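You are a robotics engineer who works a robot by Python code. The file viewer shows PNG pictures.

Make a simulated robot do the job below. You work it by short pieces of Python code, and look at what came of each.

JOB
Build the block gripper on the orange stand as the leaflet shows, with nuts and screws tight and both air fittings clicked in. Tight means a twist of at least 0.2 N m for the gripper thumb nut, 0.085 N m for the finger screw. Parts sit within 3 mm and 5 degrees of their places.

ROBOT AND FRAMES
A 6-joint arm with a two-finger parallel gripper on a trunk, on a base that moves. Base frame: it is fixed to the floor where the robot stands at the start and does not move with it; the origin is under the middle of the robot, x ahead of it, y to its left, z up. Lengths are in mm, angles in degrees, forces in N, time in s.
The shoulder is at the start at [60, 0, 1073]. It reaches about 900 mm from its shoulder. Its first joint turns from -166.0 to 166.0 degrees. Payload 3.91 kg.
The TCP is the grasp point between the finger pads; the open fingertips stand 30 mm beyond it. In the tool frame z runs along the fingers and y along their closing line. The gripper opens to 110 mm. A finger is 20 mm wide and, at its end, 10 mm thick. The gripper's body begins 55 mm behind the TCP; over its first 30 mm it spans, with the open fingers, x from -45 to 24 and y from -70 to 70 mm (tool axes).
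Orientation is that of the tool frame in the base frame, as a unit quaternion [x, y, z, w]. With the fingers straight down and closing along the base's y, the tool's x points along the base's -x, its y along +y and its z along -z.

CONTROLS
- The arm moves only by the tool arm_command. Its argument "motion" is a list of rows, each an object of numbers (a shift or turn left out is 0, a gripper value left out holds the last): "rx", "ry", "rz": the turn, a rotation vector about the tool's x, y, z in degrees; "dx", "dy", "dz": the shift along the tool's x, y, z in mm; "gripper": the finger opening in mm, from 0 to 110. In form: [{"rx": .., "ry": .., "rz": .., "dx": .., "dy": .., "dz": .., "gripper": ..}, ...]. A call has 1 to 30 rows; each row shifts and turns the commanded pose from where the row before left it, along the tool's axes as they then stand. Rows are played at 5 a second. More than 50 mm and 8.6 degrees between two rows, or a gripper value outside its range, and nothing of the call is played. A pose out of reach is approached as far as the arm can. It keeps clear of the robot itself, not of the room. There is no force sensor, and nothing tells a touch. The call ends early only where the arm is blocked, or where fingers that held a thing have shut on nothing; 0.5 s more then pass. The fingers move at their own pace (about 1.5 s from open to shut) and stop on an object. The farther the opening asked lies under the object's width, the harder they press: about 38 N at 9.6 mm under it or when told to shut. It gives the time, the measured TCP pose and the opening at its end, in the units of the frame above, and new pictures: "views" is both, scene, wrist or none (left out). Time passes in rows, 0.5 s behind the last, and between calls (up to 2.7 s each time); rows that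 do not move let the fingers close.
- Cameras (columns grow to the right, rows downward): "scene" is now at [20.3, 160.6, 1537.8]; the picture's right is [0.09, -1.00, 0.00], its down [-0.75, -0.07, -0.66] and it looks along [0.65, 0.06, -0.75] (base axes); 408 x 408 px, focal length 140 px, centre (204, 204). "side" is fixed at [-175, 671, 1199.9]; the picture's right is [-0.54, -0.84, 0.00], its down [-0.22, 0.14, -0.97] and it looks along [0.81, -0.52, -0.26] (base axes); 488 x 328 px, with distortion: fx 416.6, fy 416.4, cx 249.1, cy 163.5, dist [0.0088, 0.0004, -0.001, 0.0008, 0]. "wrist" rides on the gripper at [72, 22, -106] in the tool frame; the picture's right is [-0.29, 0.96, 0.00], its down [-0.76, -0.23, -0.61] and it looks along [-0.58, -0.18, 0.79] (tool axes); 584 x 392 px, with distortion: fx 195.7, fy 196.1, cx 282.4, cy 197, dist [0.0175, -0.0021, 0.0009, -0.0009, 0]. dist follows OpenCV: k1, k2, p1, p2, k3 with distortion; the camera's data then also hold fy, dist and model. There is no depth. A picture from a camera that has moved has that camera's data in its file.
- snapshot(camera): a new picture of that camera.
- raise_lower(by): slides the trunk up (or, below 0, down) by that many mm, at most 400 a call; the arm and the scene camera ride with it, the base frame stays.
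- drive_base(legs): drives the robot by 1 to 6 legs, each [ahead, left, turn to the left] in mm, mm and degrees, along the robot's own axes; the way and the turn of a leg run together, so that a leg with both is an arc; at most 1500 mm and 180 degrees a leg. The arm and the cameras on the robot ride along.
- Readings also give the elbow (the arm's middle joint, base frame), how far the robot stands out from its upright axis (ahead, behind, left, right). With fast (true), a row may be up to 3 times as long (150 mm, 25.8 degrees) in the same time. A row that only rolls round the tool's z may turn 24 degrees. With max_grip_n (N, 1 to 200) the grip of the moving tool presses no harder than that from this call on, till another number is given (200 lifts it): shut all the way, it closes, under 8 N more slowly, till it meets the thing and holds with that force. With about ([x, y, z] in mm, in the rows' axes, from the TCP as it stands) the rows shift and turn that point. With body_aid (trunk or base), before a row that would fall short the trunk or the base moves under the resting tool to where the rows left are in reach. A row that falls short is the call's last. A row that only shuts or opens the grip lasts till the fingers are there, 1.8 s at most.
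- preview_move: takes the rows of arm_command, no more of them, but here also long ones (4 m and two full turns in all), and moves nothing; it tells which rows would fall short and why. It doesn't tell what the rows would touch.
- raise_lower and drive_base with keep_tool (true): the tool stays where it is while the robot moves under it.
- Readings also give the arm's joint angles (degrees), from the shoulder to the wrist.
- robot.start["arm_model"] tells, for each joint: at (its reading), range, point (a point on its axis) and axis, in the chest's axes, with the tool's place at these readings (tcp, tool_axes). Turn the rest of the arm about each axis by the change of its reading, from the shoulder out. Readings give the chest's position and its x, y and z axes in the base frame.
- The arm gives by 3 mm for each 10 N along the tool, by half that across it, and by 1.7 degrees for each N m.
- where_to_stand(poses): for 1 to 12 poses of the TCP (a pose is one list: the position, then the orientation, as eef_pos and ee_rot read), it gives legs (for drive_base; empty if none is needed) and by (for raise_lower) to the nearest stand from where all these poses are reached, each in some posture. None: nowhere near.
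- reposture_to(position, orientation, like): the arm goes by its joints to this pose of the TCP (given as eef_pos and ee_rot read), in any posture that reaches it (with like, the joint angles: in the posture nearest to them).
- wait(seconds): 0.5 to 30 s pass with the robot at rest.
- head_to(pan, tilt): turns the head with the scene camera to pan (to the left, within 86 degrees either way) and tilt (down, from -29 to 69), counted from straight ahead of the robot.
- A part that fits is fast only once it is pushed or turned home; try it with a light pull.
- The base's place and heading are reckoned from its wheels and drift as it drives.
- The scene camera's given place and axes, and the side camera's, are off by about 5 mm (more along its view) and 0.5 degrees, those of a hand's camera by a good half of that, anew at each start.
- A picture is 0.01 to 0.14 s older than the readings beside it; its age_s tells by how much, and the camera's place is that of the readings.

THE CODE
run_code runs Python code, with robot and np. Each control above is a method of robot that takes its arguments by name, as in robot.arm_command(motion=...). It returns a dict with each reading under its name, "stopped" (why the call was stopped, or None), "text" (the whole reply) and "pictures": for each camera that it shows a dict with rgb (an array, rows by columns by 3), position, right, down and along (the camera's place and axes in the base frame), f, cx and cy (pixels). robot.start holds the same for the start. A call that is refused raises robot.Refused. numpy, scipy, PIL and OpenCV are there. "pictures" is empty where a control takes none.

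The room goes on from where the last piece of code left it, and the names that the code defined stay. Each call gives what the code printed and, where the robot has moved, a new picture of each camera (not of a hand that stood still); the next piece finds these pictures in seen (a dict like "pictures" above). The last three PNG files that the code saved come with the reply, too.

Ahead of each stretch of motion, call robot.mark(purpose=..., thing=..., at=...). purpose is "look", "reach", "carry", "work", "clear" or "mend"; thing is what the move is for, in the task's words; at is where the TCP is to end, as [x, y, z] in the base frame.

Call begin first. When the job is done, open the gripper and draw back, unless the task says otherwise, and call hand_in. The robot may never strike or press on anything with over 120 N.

Request:
begin()

```text
The code runs in /workdir/runs/start0.
time_s: 0.0
eef_pos: [383.0, 25.0, 1175.7]
ee_rot: [0.0, 1.0, 0.0, 0.0]
finger_gap: 110.2
joint angles: [-4.3, 3.3, 0.0, 91.3, 0.0, 85.4, 4.3]
elbow: [50.6, 0.3, 1438.7]
trunk travel left (down, up): [-513.0, 77.0]
robot x, y, heading: [-0.6, -3.6, -0.1]
stands out: [428.0, 296.0, 296.0, 296.0]
chest position: [0.5, -0.4, 1073.6]
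chest axes: [[1.0, 0.0, -0.0002], [0.0, 1.0, -0.0005], [0.0002, 0.0005, 1.0]]
head pan, tilt: [5.1, 48.9]
at 0 s; pictures: scene, wrist, side
```

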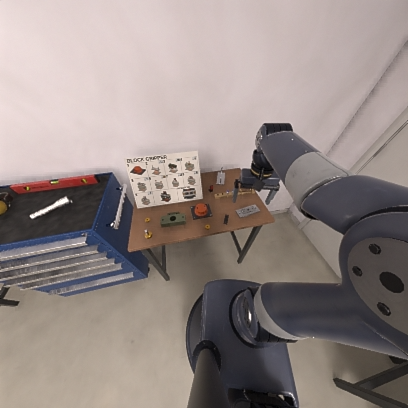

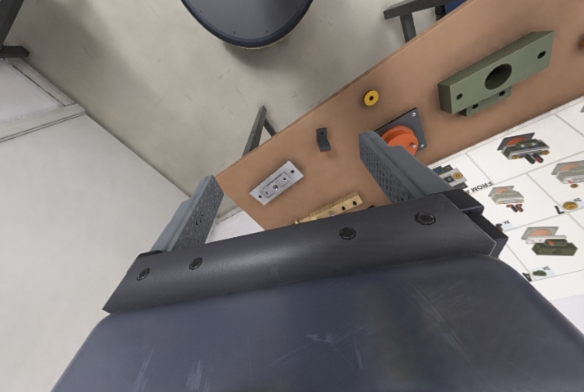

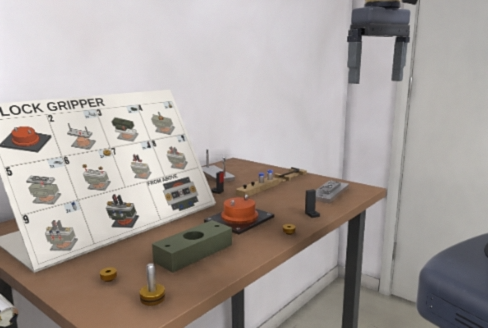

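```python
import numpy as np, cv2
from PIL import Image
s=robot.start
for k,v in s.items():
    if k not in('pictures',): print(k,v)
for c,p in s['pictures'].items():
    print(c,{k:v for k,v in p.items() if k!='rgb'})
def crop(img,x0,y0,x1,y1,sc,name):
    im=Image.fromarray(img[y0:y1,x0:x1]).resize(((x1-x0)*sc,(y1-y0)*sc),Image.BICUBIC); im.save(name)
P=s['pictures']
crop(P['side']['rgb'],0,80,244,280,5,'a.png')
crop(P['side']['rgb'],80,130,400,328,4,'b.png')
crop(P['scene']['rgb'],115,140,285,260,7,'c.png')
```

```text
stopped None
text time_s: 0.0
eef_pos: [383.0, 25.0, 1175.7]
ee_rot: [0.0, 1.0, 0.0, 0.0]
finger_gap: 110.2
joint angles: [-4.3, 3.3, 0.0, 91.3, 0.0, 85.4, 4.3]
elbow: [50.6, 0.3, 1438.7]
trunk travel left (down, up): [-513.0, 77.0]
robot x, y, heading: [-0.6, -3.6, -0.1]
stands out: [428.0, 296.0, 296.0, 296.0]
chest position: [0.5, -0.4, 1073.6]
chest axes: [[1.0, 0.0, -0.0002], [0.0, 1.0, -0.0005], [0.0002, 0.0005, 1.0]]
head pan, tilt: [5.1, 48.9]
time_s 0.0
eef_pos [383.0, 25.0, 1175.7]
ee_rot [0.0, 1.0, 0.0, 0.0]
finger_gap 110.2
joint angles [-4.3, 3.3, 0.0, 91.3, 0.0, 85.4, 4.3]
elbow [50.6, 0.3, 1438.7]
trunk travel left (down, up) [-513.0, 77.0]
robot x, y, heading [-0.6, -3.6, -0.1]
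stands out [428.0, 296.0, 296.0, 296.0]
chest position [0.5, -0.4, 1073.6]
chest axes [[1.0, 0.0, -0.0002], [0.0, 1.0, -0.0005], [0.0002, 0.0005, 1.0]]
head pan, tilt [5.1, 48.9]
arm_model {'at': [-4.3, 3.3, 0.0, 91.31, 0.0, 85.39, 4.3], 'range': [[-164.0, 164.0], [-84.0, 118.0], [0.0, 0.0], [2.0, 152.0], [-164.0, 164.0], [-115.0, 115.0], [-172.0, 172.0]], 'point': [[59.8, -0.4, -165.5], [59.8, -0.5, 0.2], [66.0, -0.1, 109.2], [50.8, -1.4, 365.3], [155.2, 6.5, 326.8], [382.3, 23.6, 308.4], [382.3, 23.6, 238.4]], 'axis': [[0.0002, 0.0005, -1.0], [-0.075, 0.9972, 0.0005], [0.0, 0.0, 0.0], [-0.075, 0.9972, 0.0005], [0.994, 0.0747, -0.0802], [-0.075, 0.9972, 0.0004], [0.0001, 0.0004, -1.0]], 'slides': [False, False, False, False, False, False, False], 'tcp': [382.3, 23.7, 103.4], 'tool_axes': [[-1.0, 0.0, -0.0001], [0.0, 1.0, 0.0004], [0.0001, 0.0004, -1.0]]}
scene {'position': array([  20.3,  160.6, 1537.8]), 'right': array([ 8.830e-02, -9.961e-01,  5.000e-04]), 'down': array([-0.7513, -0.0669, -0.6566]), 'along': array([ 0.6541,  0.0576, -0.7542]), 'f': 140.4, 'cx': 204.0, 'cy': 204.0, 'age_s': 0.027}
wrist {'position': array([ 311.7,   46.4, 1281. ]), 'right': array([ 0.2883,  0.9576, -0.0012]), 'down': array([ 0.7609, -0.2283,  0.6074]), 'along': array([ 0.5814, -0.176 , -0.7944]), 'f': 195.7, 'cx': 282.4, 'cy': 197.0, 'fy': 196.1, 'dist': array([ 0.0175, -0.0021,  0.0009, -0.0009,  0.    ]), 'model': 'radial', 'age_s': 0.037}
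side {'position': array([-175. ,  671. , 1199.9]), 'right': array([-0.5401, -0.8416,  0.    ]), 'down': array([-0.2163,  0.1388, -0.9664]), 'along': array([ 0.8133, -0.522 , -0.257 ]), 'f': 416.6, 'cx': 249.1, 'cy': 163.5, 'fy': 416.4, 'dist': array([ 0.0088,  0.0004, -0.001 ,  0.0008,  0.    ]), 'model': 'radial', 'age_s': 0.022}
at 0 s; pictures: a.png, b.png, c.png
```

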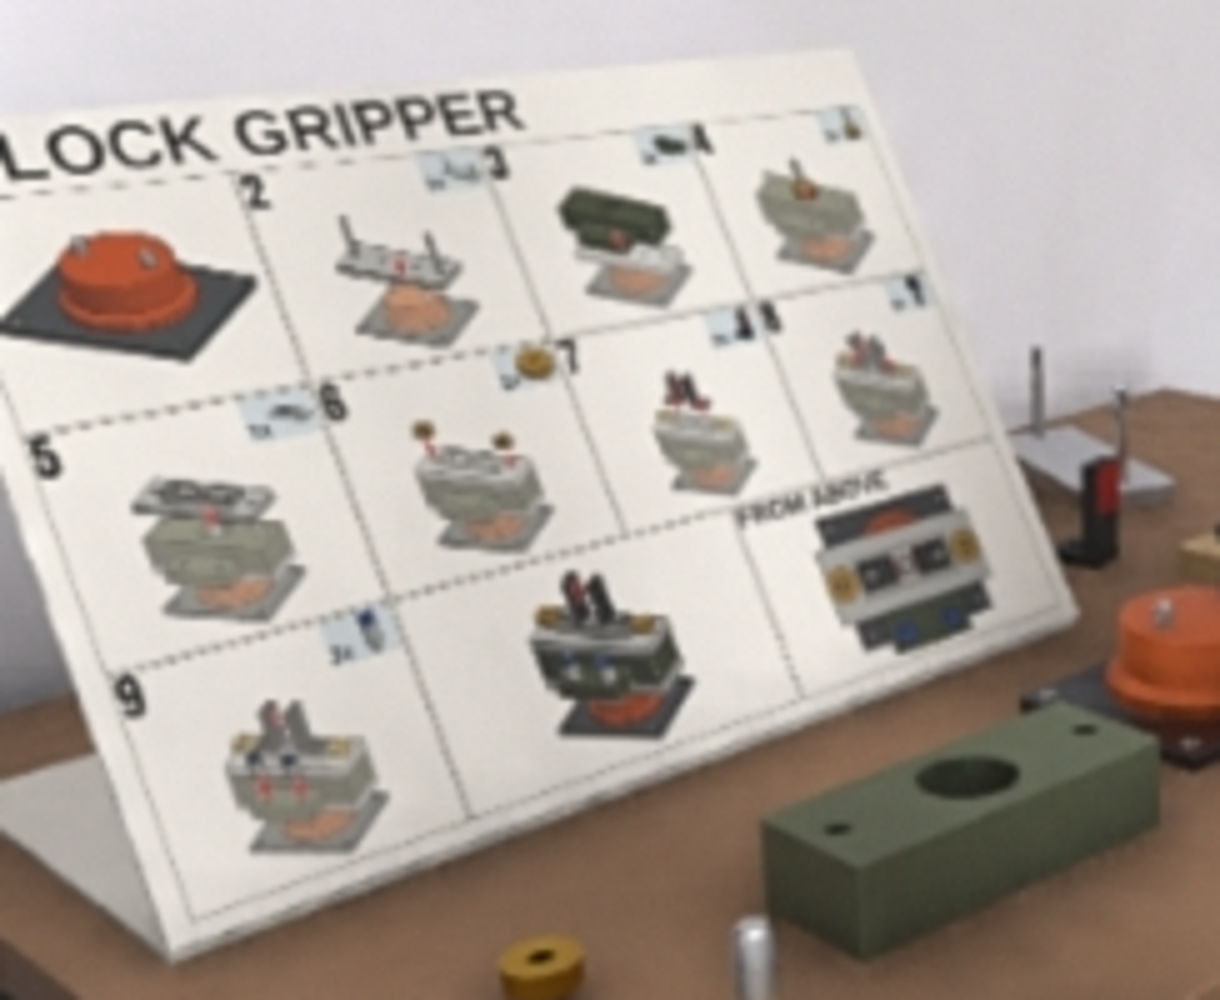

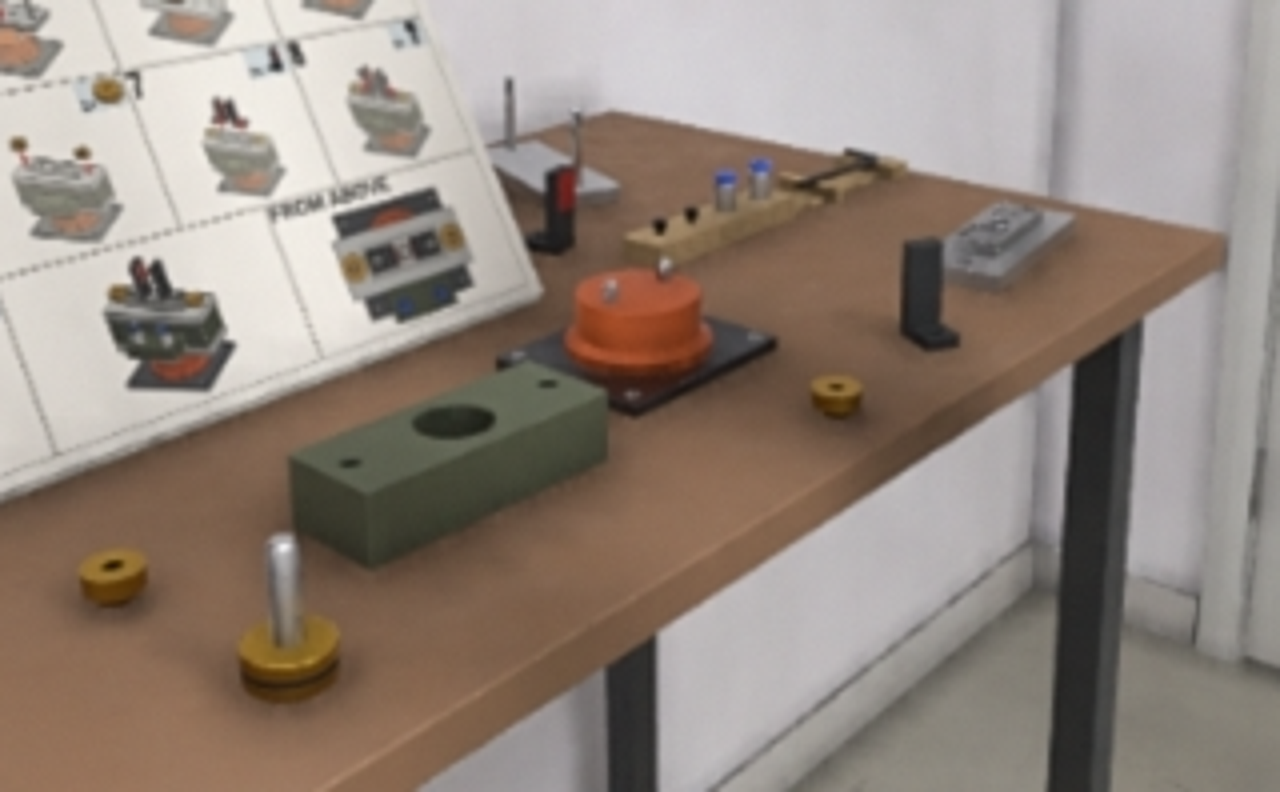

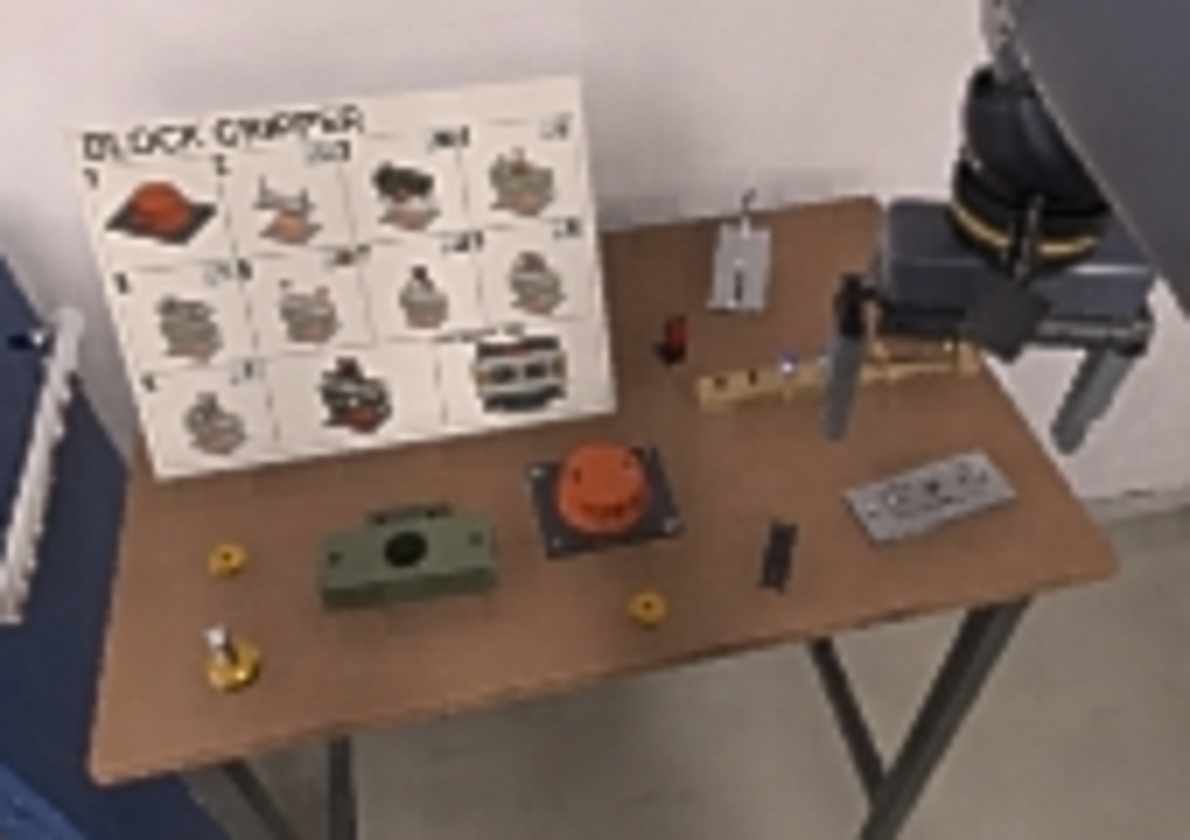

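```python
from scipy.spatial.transform import Rotation as Rot
def K(p): return np.array([[p['f'],0,p['cx']],[0,p.get('fy',p['f']),p['cy']],[0,0,1.]])
def D(p): return np.array(p.get('dist',np.zeros(5)),float)
def RC(p):
    R=np.array([p['right'],p['down'],p['along']],float).T
    u,_,vt=np.linalg.svd(R); return u@vt
def ray(p,uv):
    n=cv2.undistortPoints(np.array([[uv]],float),K(p),D(p))[0,0]
    d=RC(p)@np.array([n[0],n[1],1.]); return np.array(p['position'],float),d/np.linalg.norm(d)
def proj(p,X):
    X=np.atleast_2d(np.array(X,float)); Xc=(X-np.array(p['position']))@RC(p)
    return cv2.projectPoints(Xc,np.zeros(3),np.zeros(3),K(p),D(p))[0][:,0]
def onz(p,uv,z):
    o,d=ray(p,uv); return o+d*(z-o[2])/d[2]
def tri(*obs):
    A=np.zeros((3,3));b=np.zeros(3)
    for p,uv in obs:
        o,d=ray(p,uv); M=np.eye(3)-np.outer(d,d); A+=M;b+=M@o
    X=np.linalg.solve(A,b)
    return X,[np.round(proj(p,X)[0]-np.array(uv),1) for p,uv in obs]
def snap(cam,n=6):
    ims=[]
    for i in range(n):
        p=robot.snapshot(camera=cam)['pictures'][cam]; ims.append(p['rgb'].astype(float))
    p=dict(p); p['sd']=np.std(ims,0).mean(); p['rgb']=np.clip(np.mean(ims,0)+.5,0,255).astype(np.uint8); return p
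def crop(img,x0,y0,x1,y1,sc,name,grid=None,gamma=1.0,pts=None):
    if isinstance(img,dict): img=img['rgb']
    a=img[y0:y1,x0:x1]
    if gamma!=1: a=(255*(a/255.)**gamma).astype(np.uint8)
    a=cv2.resize(a,None,fx=sc,fy=sc,interpolation=cv2.INTER_CUBIC).copy()
    if grid:
        for x in range((x0//grid+1)*grid,x1,grid):
            X=int((x-x0+.5)*sc); cv2.line(a,(X,0),(X,8),(0,255,0),1); cv2.putText(a,str(x),(X-12,20),0,.4,(0,255,0),1)
            for y in range((y0//grid+1)*grid,y1,grid):
                cv2.circle(a,(X,int((y-y0+.5)*sc)),1,(0,255,0),-1)
        for y in range((y0//grid+1)*grid,y1,grid):
            Y=int((y-y0+.5)*sc); cv2.line(a,(0,Y),(8,Y),(0,255,0),1); cv2.putText(a,str(y),(10,Y+4),0,.4,(0,255,0),1)
    if pts is not None:
        for u,v in pts: cv2.circle(a,(int((u-x0+.5)*sc),int((v-y0+.5)*sc)),1,(0,255,255),-1)
    Image.fromarray(a).save(name)
np.set_printoptions(precision=2,suppress=True,linewidth=160)
S0={c:snap(c,8) for c in ('side','scene','wrist')}
print([S0[c]['sd'] for c in S0])
crop(S0['wrist'],400,0,584,290,5,'a.png',20)
crop(S0['wrist'],220,70,460,250,5,'b.png',20)
crop(S0['side'],180,135,400,260,6,'c.png',20)
```

```text
[np.float64(0.7409333976323998), np.float64(0.6905478903273324), np.float64(5.891932370044659)]
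at 0 s; pictures: a.png, b.png, c.png
```

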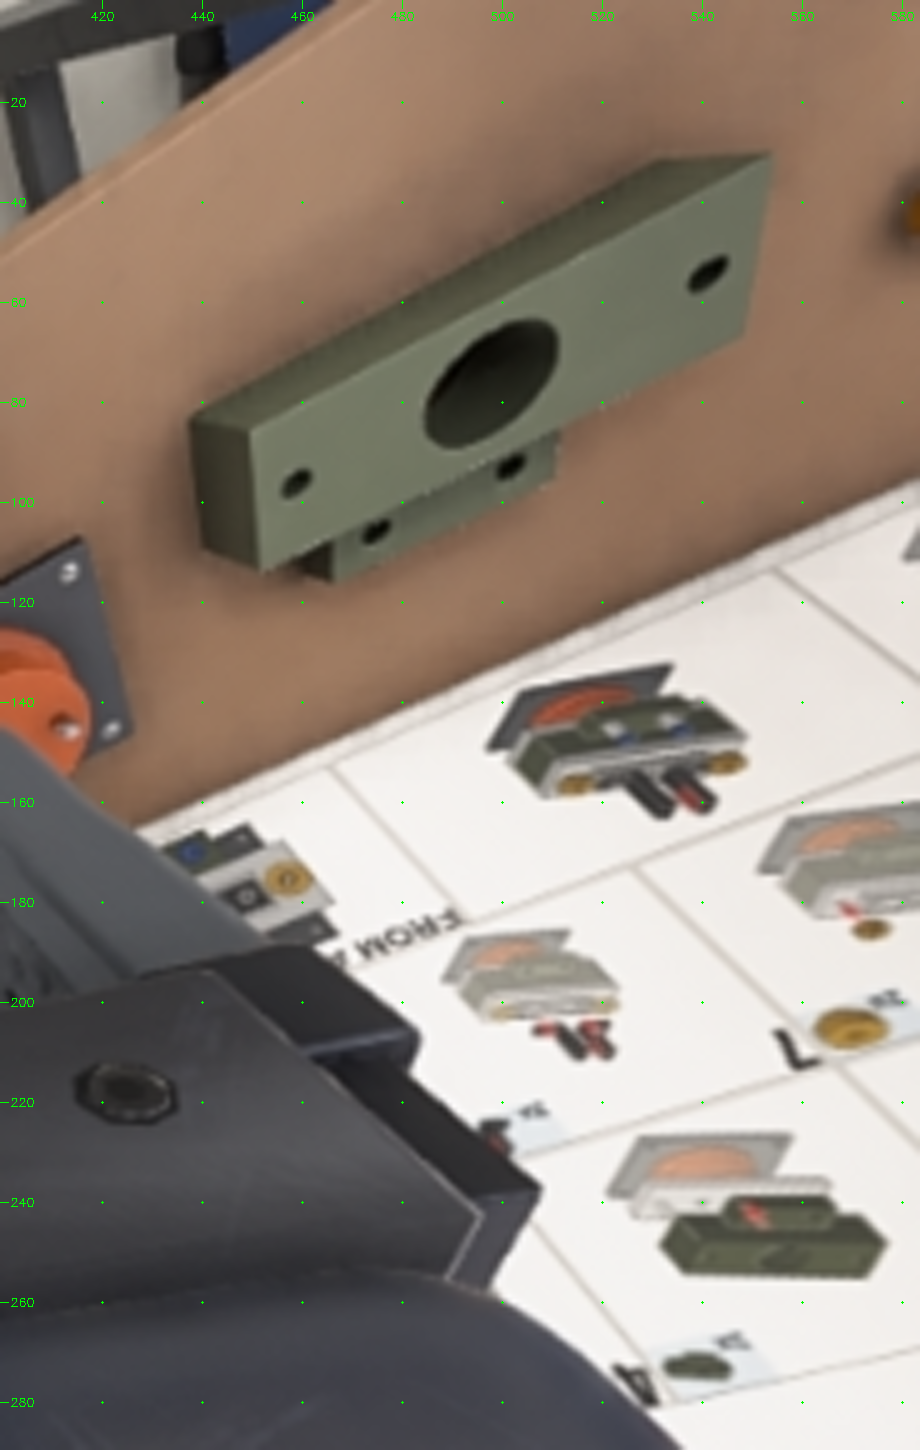

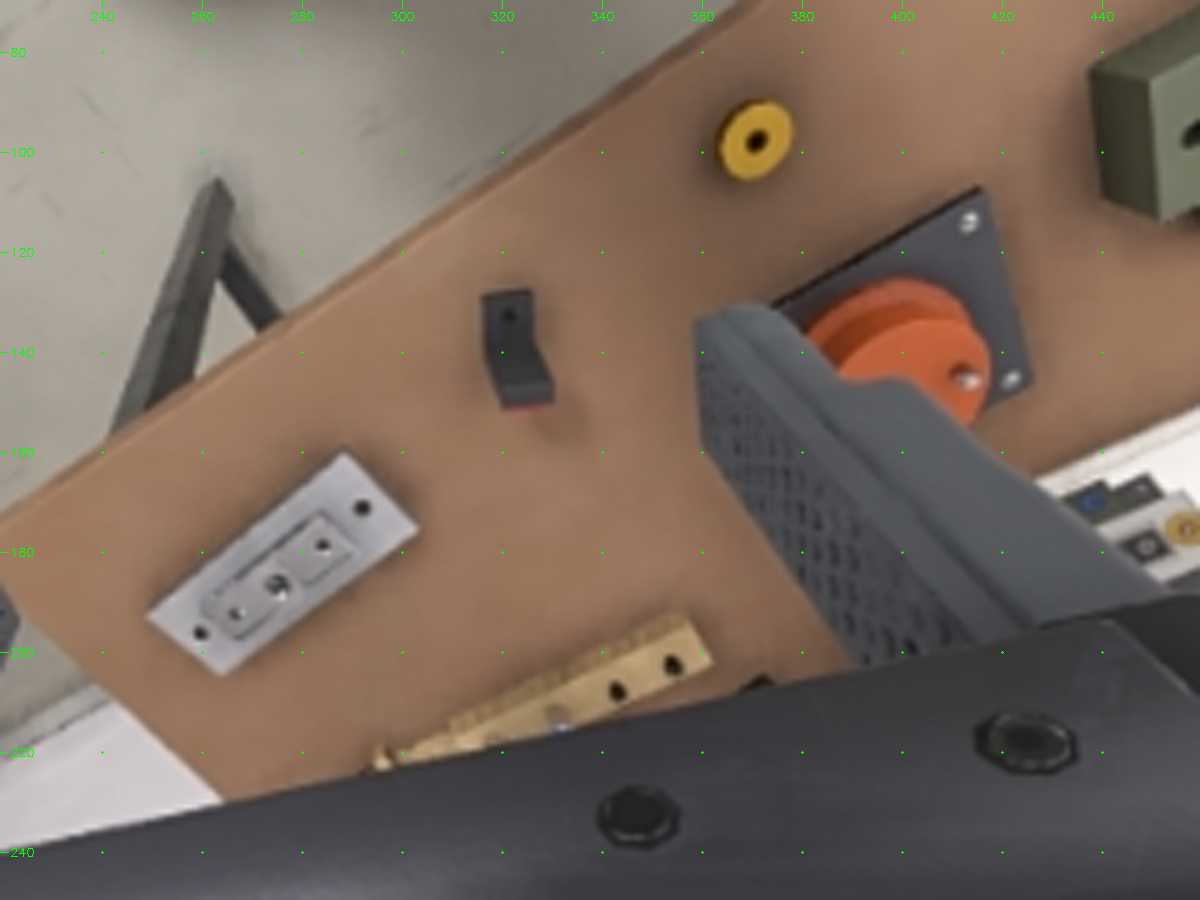

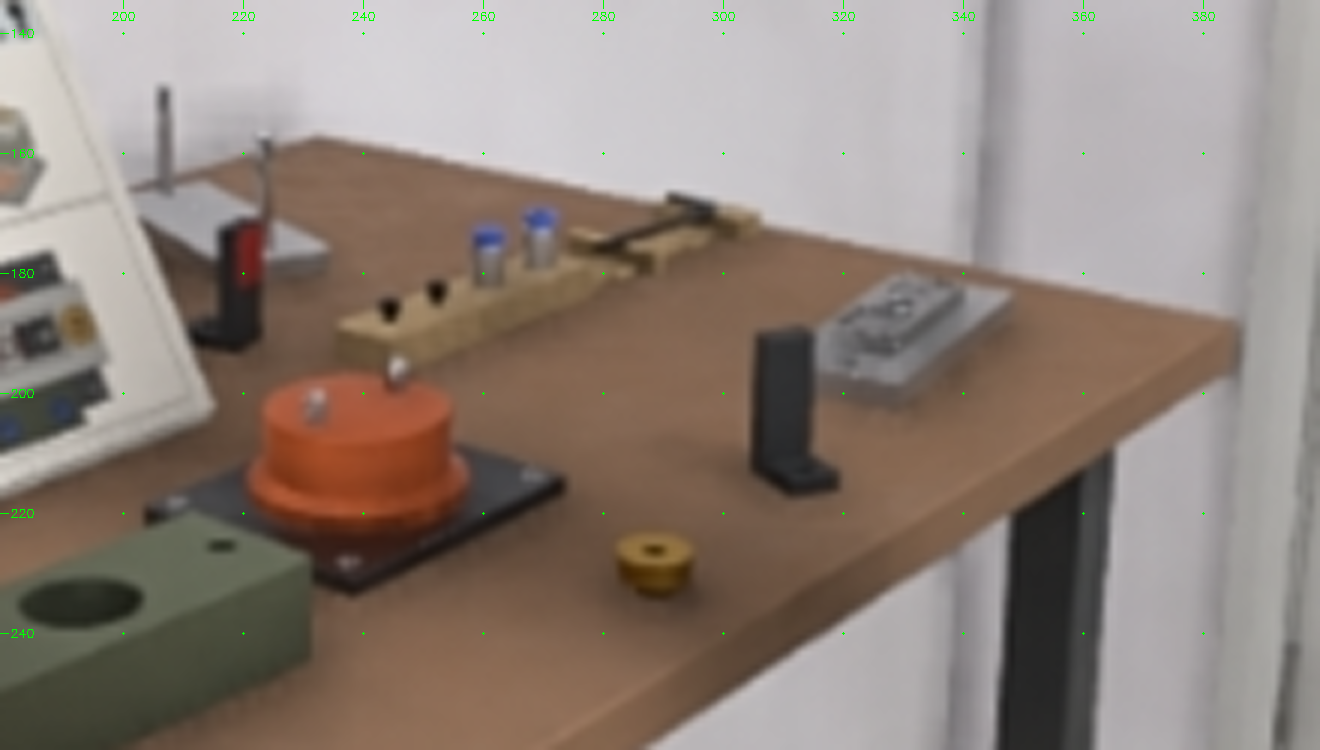

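```python
W,Sd,Sc=S0['wrist'],S0['side'],S0['scene']
def cp(x0,y0,sc,u,v): return (x0+u/sc-.5,y0+v/sc-.5)
pts={
'nutR':[(W,cp(220,70,5,757,140)),(Sd,cp(180,135,6,655,551)),(Sc,cp(115,140,7,648,606))],
'bodyholeR':[(W,cp(400,0,5,296,483)),(Sd,cp(180,135,6,222,546))],
'bodybore':[(W,cp(400,0,5,491,384)),(Sd,cp(180,135,6,81,602)),(Sc,cp(115,140,7,404,548))],
'bodyholeL':[(W,cp(400,0,5,708,274)),(Sd,cp(80,130,4,349,463)),(Sc,cp(115,140,7,335,557))],
'pinL':[(W,cp(220,70,5,970,380)),(Sd,cp(180,135,6,316,395))],
'boltNL':[(W,cp(220,70,5,970,222)),(Sd,cp(180,135,6,348,562))],
'boltFL':[(W,cp(220,70,5,1012,379)),(Sd,cp(180,135,6,176,501))],
'screw1':[(W,cp(220,70,5,673,666)),(Sd,cp(180,135,6,390,303))],
'screw2':[(W,cp(220,70,5,618,693)),(Sd,cp(180,135,6,437,286))],
'fingtop':[(W,cp(220,70,5,526,393)),(Sd,cp(180,135,6,785,333))],
'tableNR':[(W,(215.5,176.5)),(Sd,cp(180,135,6,1238,322)),(Sc,cp(115,140,7,1118,563))],
'tableFR':[(Sd,cp(180,135,6,317,136)),(Sc,cp(115,140,7,875,197))],
'nutL':[(Sd,cp(80,130,4,113,566)),(Sc,cp(115,140,7,227,557))],
'pistontop':[(Sd,cp(80,130,4,282,539)),(Sc,cp(115,140,7,215,635))],
'studfar':[(Sd,cp(180,135,6,164,89)),(Sc,cp(115,140,7,750,193))],
'studnear':[(Sd,cp(180,135,6,265,135)),(Sc,cp(115,140,7,741,262))],
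}
for k,v in pts.items(): print(k,*tri(*v))
crop(Sc,190,155,280,245,12,'a.png',10)
crop(Sd,250,150,320,195,16,'b.png',10)
```

```text
nutR [437.8  183.5  864.41] [array([-1.5,  1.8]), array([-0.2, -1.3]), array([-0.6,  0.7])]
bodyholeR [472.5  329.32 885.38] [array([-0.4, -0.3]), array([-0.3, -0.3])]
bodybore [461.17 382.56 886.08] [array([-2.2,  2.3]), array([-0. , -1.5]), array([-0.5,  0.7])]
bodyholeL [447.61 437.01 885.69] [array([-3.4,  3.2]), array([ 0.5, -1.6]), array([-0.8,  0.7])]
pinL [540.84 254.32 899.85] [array([-0.2, -0.1]), array([-0.1, -0.1])]
boltNL [493.59 270.23 857.85] [array([-0.2, -0.2]), array([-0.2, -0.2])]
boltFL [570.86 294.88 858.45] [array([-0.1, -0.1]), array([-0.1, -0.1])]
screw1 [682.91 134.27 874.02] [array([0., 0.]), array([0., 0.])]
screw2 [693.37 103.94 873.91] [array([-0.1, -0.1]), array([-0.1, -0.1])]
fingtop [492.13  81.23 904.92] [array([-0., -0.]), array([-0., -0.])]
tableNR [ 517.13 -200.94  853.88] [array([-2.3,  2.3]), array([-1. , -0.7]), array([-1.1,  1.2])]
tableFR [1056.22  -49.46  843.62] [array([0.1, 0.1]), array([-0. , -0.1])]
nutL [463.12 535.51 857.07] [array([-0.4, -0.3]), array([0.1, 0.1])]
pistontop [366.18 495.82 901.38] [array([-0.1, -0.1]), array([0., 0.])]
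studfar [945.77 106.59 913.46] [array([-0.2, -0.1]), array([0. , 0.1])]
studnear [822.88 115.57 915.61] [array([0.1, 0. ]), array([-0., -0.])]
at 0 s; pictures: a.png, b.png
```

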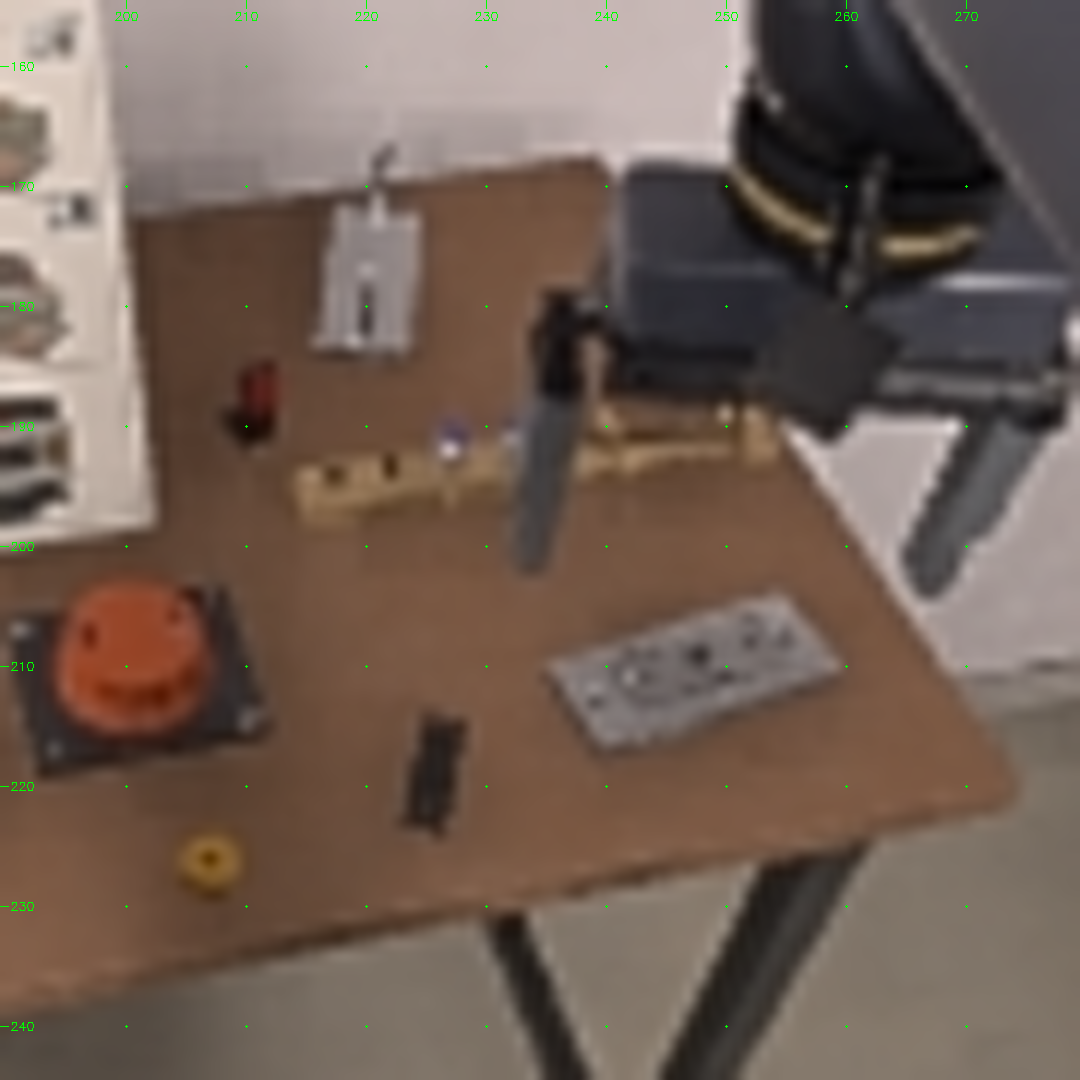

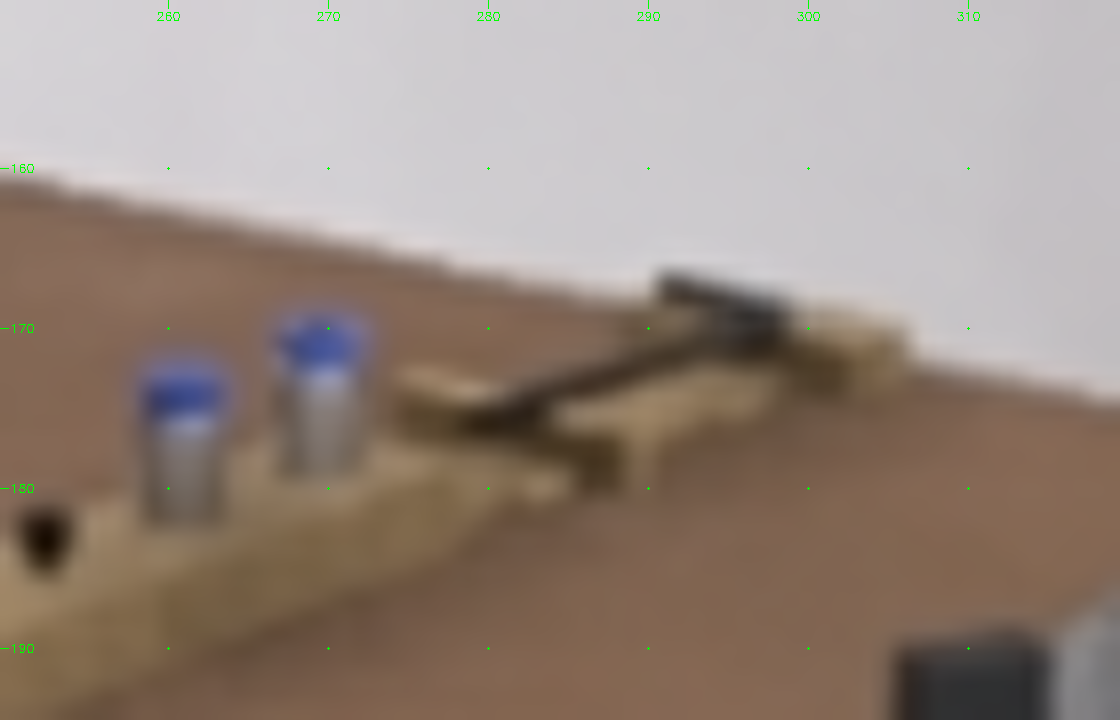

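```python
L={}
L['BL']=tri((Sd,cp(0,80,5,172,957)),(Sc,cp(115,140,7,158,479)))
L['BR']=tri((Sd,cp(0,80,5,1078,612)),(Sc,cp(115,140,7,616,411)))
L['TR']=tri((Sd,cp(0,80,5,850,48)),(Sc,cp(115,140,7,580,77)))
print(L)
BL,BR,TR=L['BL'][0],L['BR'][0],L['TR'][0]
print(np.linalg.norm(BR-BL),np.linalg.norm(TR-BR))
def rect(p,O,ex,ey,w,h,sc):
    xs,ys=np.meshgrid(np.arange(int(w*sc))/sc,np.arange(int(h*sc))/sc)
    X=O+xs[...,None]*ex+ys[...,None]*ey
    uv=projf(p,X.reshape(-1,3)).reshape(xs.shape+(2,)).astype(np.float32)
    return cv2.remap(p['rgb'],uv[...,0],uv[...,1],cv2.INTER_CUBIC)
def projf(p,X):
    X=np.atleast_2d(np.array(X,float)); Xc=(X-np.array(p['position']))@RC(p)
    z=np.maximum(Xc[:,2],1e-3); x=Xc[:,0]/z;y=Xc[:,1]/z; r2=np.minimum(x*x+y*y,6); k1,k2,p1,p2,k3=D(p)
    g=1+k1*r2+k2*r2*r2
    xd=x*g+2*p1*x*y+p2*(r2+2*x*x); yd=y*g+p1*(r2+2*y*y)+2*p2*x*y
    return np.c_[p['f']*xd+p['cx'],p.get('fy',p['f'])*yd+p['cy']]
ex=(BR-BL)/np.linalg.norm(BR-BL); ey=(BR-TR)/np.linalg.norm(BR-TR)
im=rect(Sd,BL+TR-BR,ex,ey,np.linalg.norm(BR-BL),np.linalg.norm(TR-BR),4)
bl=cv2.GaussianBlur(im,(0,0),6); Image.fromarray(cv2.addWeighted(im,2.2,bl,-1.2,0)).save('a.png')
def Rdown(yaw): # yaw: turn about world z from the start orientation
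    return Rot.from_euler('z',yaw,degrees=True)*Rot.from_quat([0,1,0,0])
poses=[[885,110,885]+list(Rdown(0).as_quat()),[366,496,900]+list(Rdown(0).as_quat()),[463,535,885]+list(Rdown(0).as_quat()),[438,183,885]+list(Rdown(0).as_quat()),[547,235,1050]+list(Rdown(0).as_quat()),[780,-110,890]+list(Rdown(0).as_quat())]
print(robot.where_to_stand(poses=poses))
crop(Sc,150,230,330,408,5,'b.png',20,gamma=.7)
crop(Sd,330,0,488,328,4,'c.png',20,gamma=.8)
```

```text
{'BL': (array([548.63, 634.87, 846.62]), [array([-0.1, -0.1]), array([0., 0.])]), 'BR': (array([666.4 , 227.96, 851.66]), [array([0.2, 0.1]), array([-0. , -0.1])]), 'TR': (array([ 812.62,  271.26, 1111.91]), [array([0.2, 0.2]), array([-0.1, -0.1])])}
423.6384300951137 301.6375817619508
{'stopped': None, 'text': 'legs: [[300.0, 75.0, 0.0]]\nby: -200.0', 'legs': [[300.0, 75.0, 0.0]], 'by': -200.0, 'pictures': {}}
at 0 s; pictures: scene, wrist, side, a.png, b.png, c.png
```

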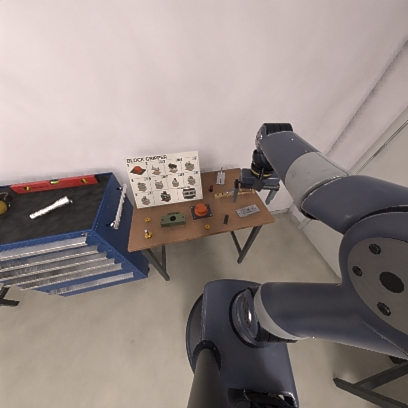

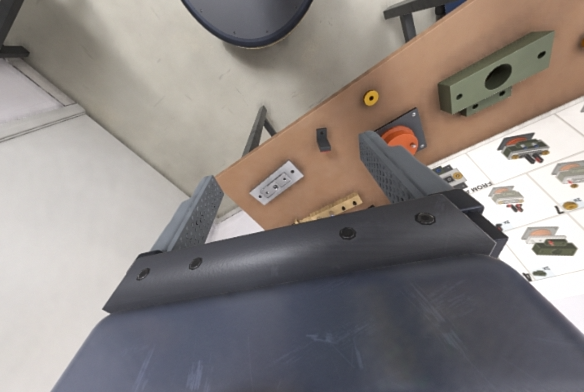

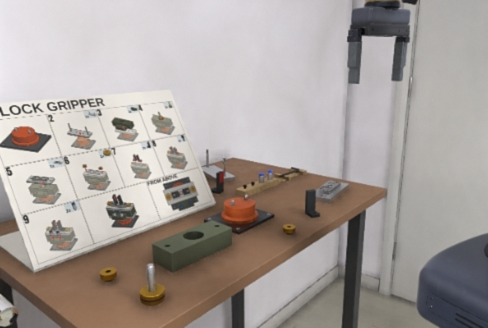

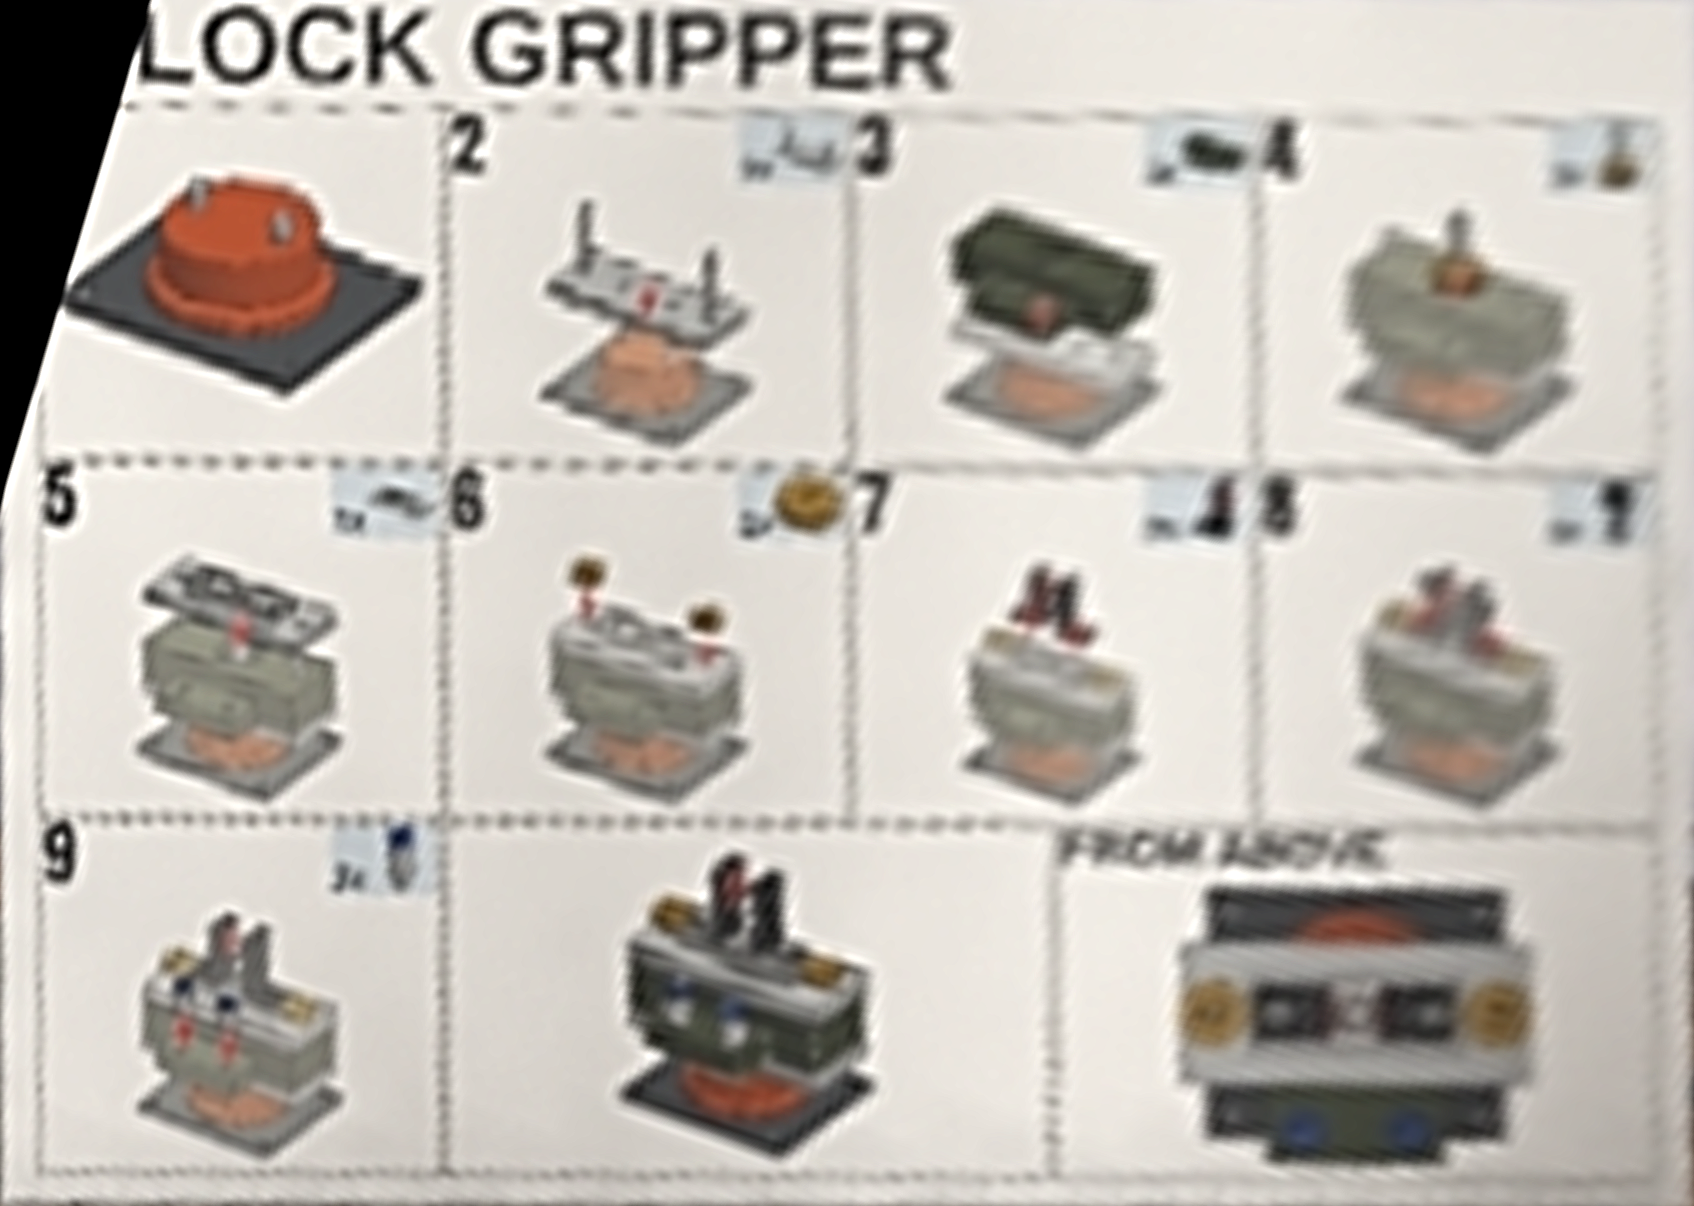

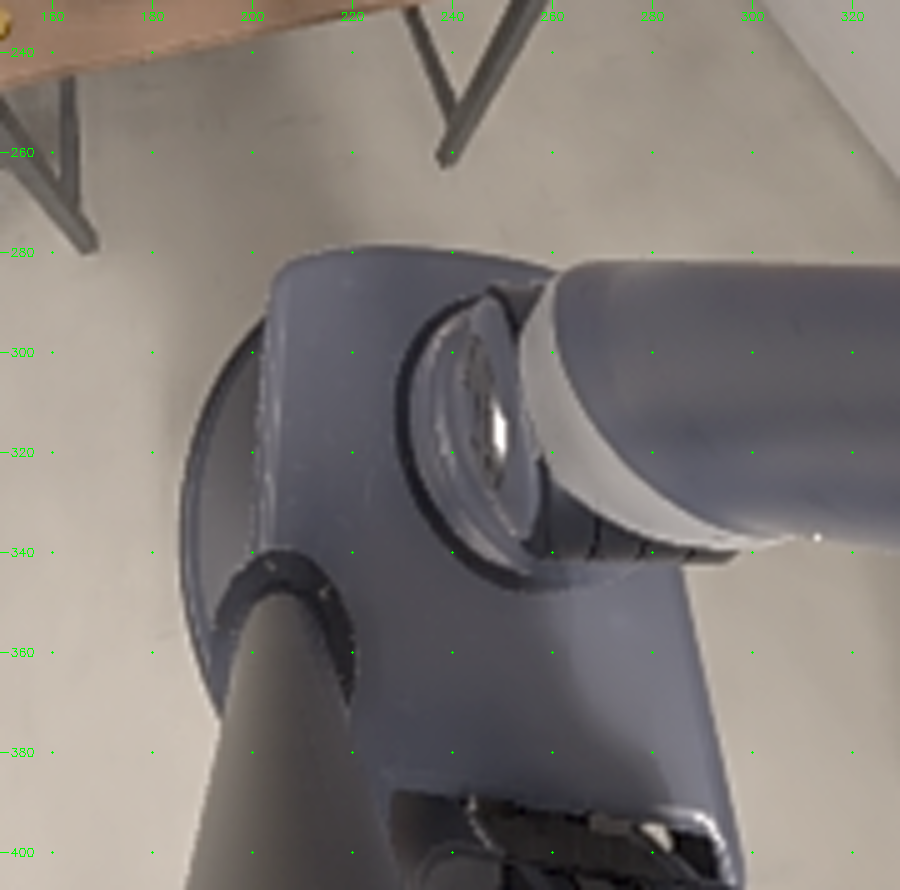

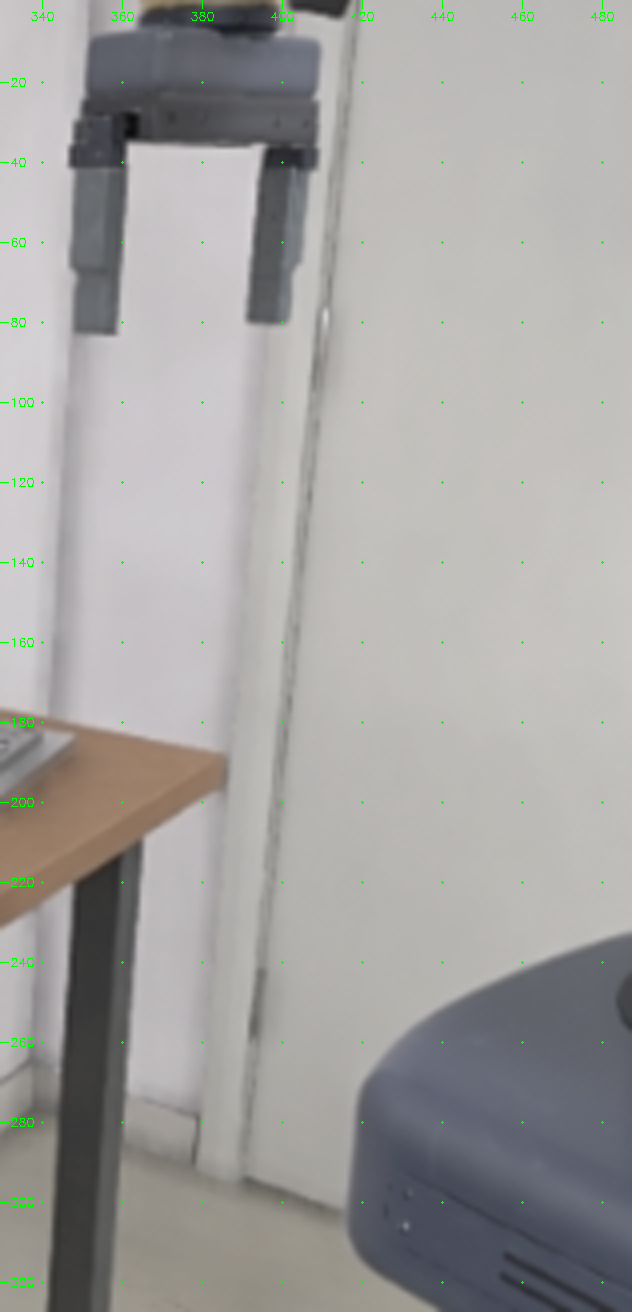

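```python
for uv in [(206,283),(222,279),(245,281),(258,284),(201,330),(288,350)]: print(uv,onz(Sc,uv,895))
print('feet',onz(Sc,(167,279),20),onz(Sc,(238,262),20))
print('table',onz(Sc,cp(115,140,7,90,775),850),onz(Sc,cp(115,140,7,1118,563),850),onz(Sc,cp(115,140,7,875,197),850))
print('key',onz(Sd,(279,175.5),866),onz(Sd,(298,169.5),866),onz(Sd,(291,167.5),866))
print('holder',onz(Sc,(239,188.5),864),onz(Sc,(242,193),864),onz(Sc,(250.5,188.5),864),onz(Sc,(253,192),864))
AM=robot.start['arm_model']; JI=[0,1,3,4,5,6]
q0=np.array(AM['at']); PT=np.array(AM['point']); AX=np.array(AM['axis']); RG=np.array(AM['range'])
TA=np.array(AM['tool_axes']).T
def fk_chest(q):
    R=np.eye(3);t=np.zeros(3);J=[];
    for i in JI:
        a=AX[i]/np.linalg.norm(AX[i]); Ri=Rot.from_rotvec(a*np.radians(q[i]-q0[i])).as_matrix()
        J.append((R@a,R@PT[i]+t))
        t=R@(PT[i]-Ri@PT[i])+t; R=R@Ri
    p=R@np.array(AM['tcp'])+t
    return p,R@TA,J
def ik(pos,Rt,q,chest):
    cpz,cR=chest
    p_=cR.T@(np.array(pos)-cpz); R_=cR.T@Rt.as_matrix(); q=np.array(q,float)
    for it in range(60):
        p,R,J=fk_chest(q)
        e=np.r_[p_-p,200*Rot.from_matrix(R_@R.T).as_rotvec()]
        if np.linalg.norm(e)<.05: break
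        Jm=np.array([np.r_[np.cross(a,p-o),200*a] for a,o in J]).T
        dq=np.linalg.solve(Jm.T@Jm+25*np.eye(6),Jm.T@e); m=np.abs(dq).max()
        if m>.3: dq*=.3/m
        q[JI]+=np.degrees(dq)
    ok=np.linalg.norm(e)<1 and all(RG[i][0]<=q[i]<=RG[i][1] for i in JI)
    return q,ok
def chest_at(x,y,h,z=1073.6): return (np.array([x,y,z]),Rot.from_euler('z',h,degrees=True).as_matrix())
TH=16.5
U=np.array([np.cos(np.radians(TH)),np.sin(np.radians(TH)),0]);V=np.array([-U[1],U[0],0]);Z=np.array([0,0,1.])
for (u,v) in [(170,-30),(185,-30)]:
    b=u*U+v*V; ch=chest_at(b[0],b[1],TH); print(b)
    for p in [[885,110,885],[885,110,980],[366,496,900],[463,535,885],[438,183,885],[547,235,1050],[547,235,950],[780,-110,890]]:
        print(p,*ik(p,Rdown(TH),q0,ch))
```

```text
(206, 283) [153.37 163.9  895.  ]
(222, 279) [173.93  99.02 895.  ]
(245, 281) [174.83   4.84 895.  ]
(258, 284) [168.42 -46.59 895.  ]
(201, 330) [  9.77 169.61 895.  ]
(288, 350) [ -12.95 -111.39  895.  ]
feet [335.5  551.15  20.  ] [ 560.76 -152.12   20.  ]
table [274.41 571.12 850.  ] [ 529.21 -211.44  850.  ] [1045.91  -47.76  850.  ]
key [725.61  -6.95 866.  ] [745.38 -91.51 866.  ] [774.1  -87.93 866.  ]
holder [770.62 -20.62 864.  ] [726.88 -37.67 864.  ] [ 777.81 -101.29  864.  ] [ 743.49 -113.89  864.  ]
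[171.52  19.52   0.  ]
[885, 110, 885] [ 10.07  74.18   0.    30.08  -0.03  75.74 -10.06] True
[885, 110, 980] [ 10.06  68.23   0.    25.47  -0.02  86.3  -10.06] True
[366, 496, 900] [-56.91  46.6    0.    83.87  -0.    49.56  56.92] True
[463, 535, 885] [-48.37  56.52   0.    66.84  -0.01  56.66  48.38] True
[438, 183, 885] [-18.61  28.19   0.   127.67  -0.05  24.16  18.66] True
[547, 235, 1050] [-15.54  18.35   0.    97.56  -0.02  64.11  15.55] True
[547, 235, 950] [-15.53  29.05   0.   104.08  -0.03  46.87  15.56] True
[780, -110, 890] [ 31.34  58.47   0.    61.65  -0.03  59.87 -31.32] True
[185.9   23.78   0.  ]
[885, 110, 885] [ 10.3   71.02   0.    36.65  -0.03  72.33 -10.29] True
[885, 110, 980] [ 10.29  64.6    0.    32.62  -0.03  82.78 -10.29] True
[366, 496, 900] [-58.44  45.72   0.    85.65  -0.    48.65  58.44] True
[463, 535, 885] [-49.56  55.29   0.    69.4   -0.01  55.33  49.56] True
[438, 183, 885] [-19.74  27.13   0.   130.15  -0.06  22.73  19.8 ] True
[547, 235, 1050] [-16.18  16.31   0.   100.17  -0.02  63.54  16.19] True
[547, 235, 950] [-16.17  27.4    0.   106.82  -0.03  45.79  16.2 ] True
[780, -110, 890] [ 32.14  56.79   0.    65.14  -0.03  58.06 -32.12] True
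at 0 s; pictures: none, as the robot has not moved
```

```python
robot.mark(purpose='reach',thing='base plate with studs',at=[538,166,1176])
r=robot.drive_base(legs=[[183,0,17.5]]); print(r['text'])
S1={c:snap(c,4) for c in ('side','scene','wrist')}
crop(S1['wrist'],150,0,584,290,3,'a.png',20)
crop(S1['scene'],120,140,340,300,6,'b.png',20)
```

```text
time_s: 1.6
eef_pos: [536.3, 166.0, 1176.0]
ee_rot: [-0.154, 0.988, -0.001, 0.0]
finger_gap: 110.2
joint angles: [-4.3, 3.2, 0.0, 91.4, -0.1, 85.4, 4.3]
elbow: [227.4, 42.5, 1437.2]
trunk travel left (down, up): [-513.0, 77.0]
robot x, y, heading: [181.4, 25.9, 17.7]
stands out: [426.0, 296.0, 296.0, 296.0]
chest position: [180.0, 27.2, 1073.4]
chest axes: [[0.9529, 0.3032, 0.0005], [-0.3032, 0.9529, -0.0005], [-0.0006, 0.0003, 1.0]]
head pan, tilt: [5.1, 48.9]
at 2 s; pictures: scene, wrist, side, a.png, b.png
```

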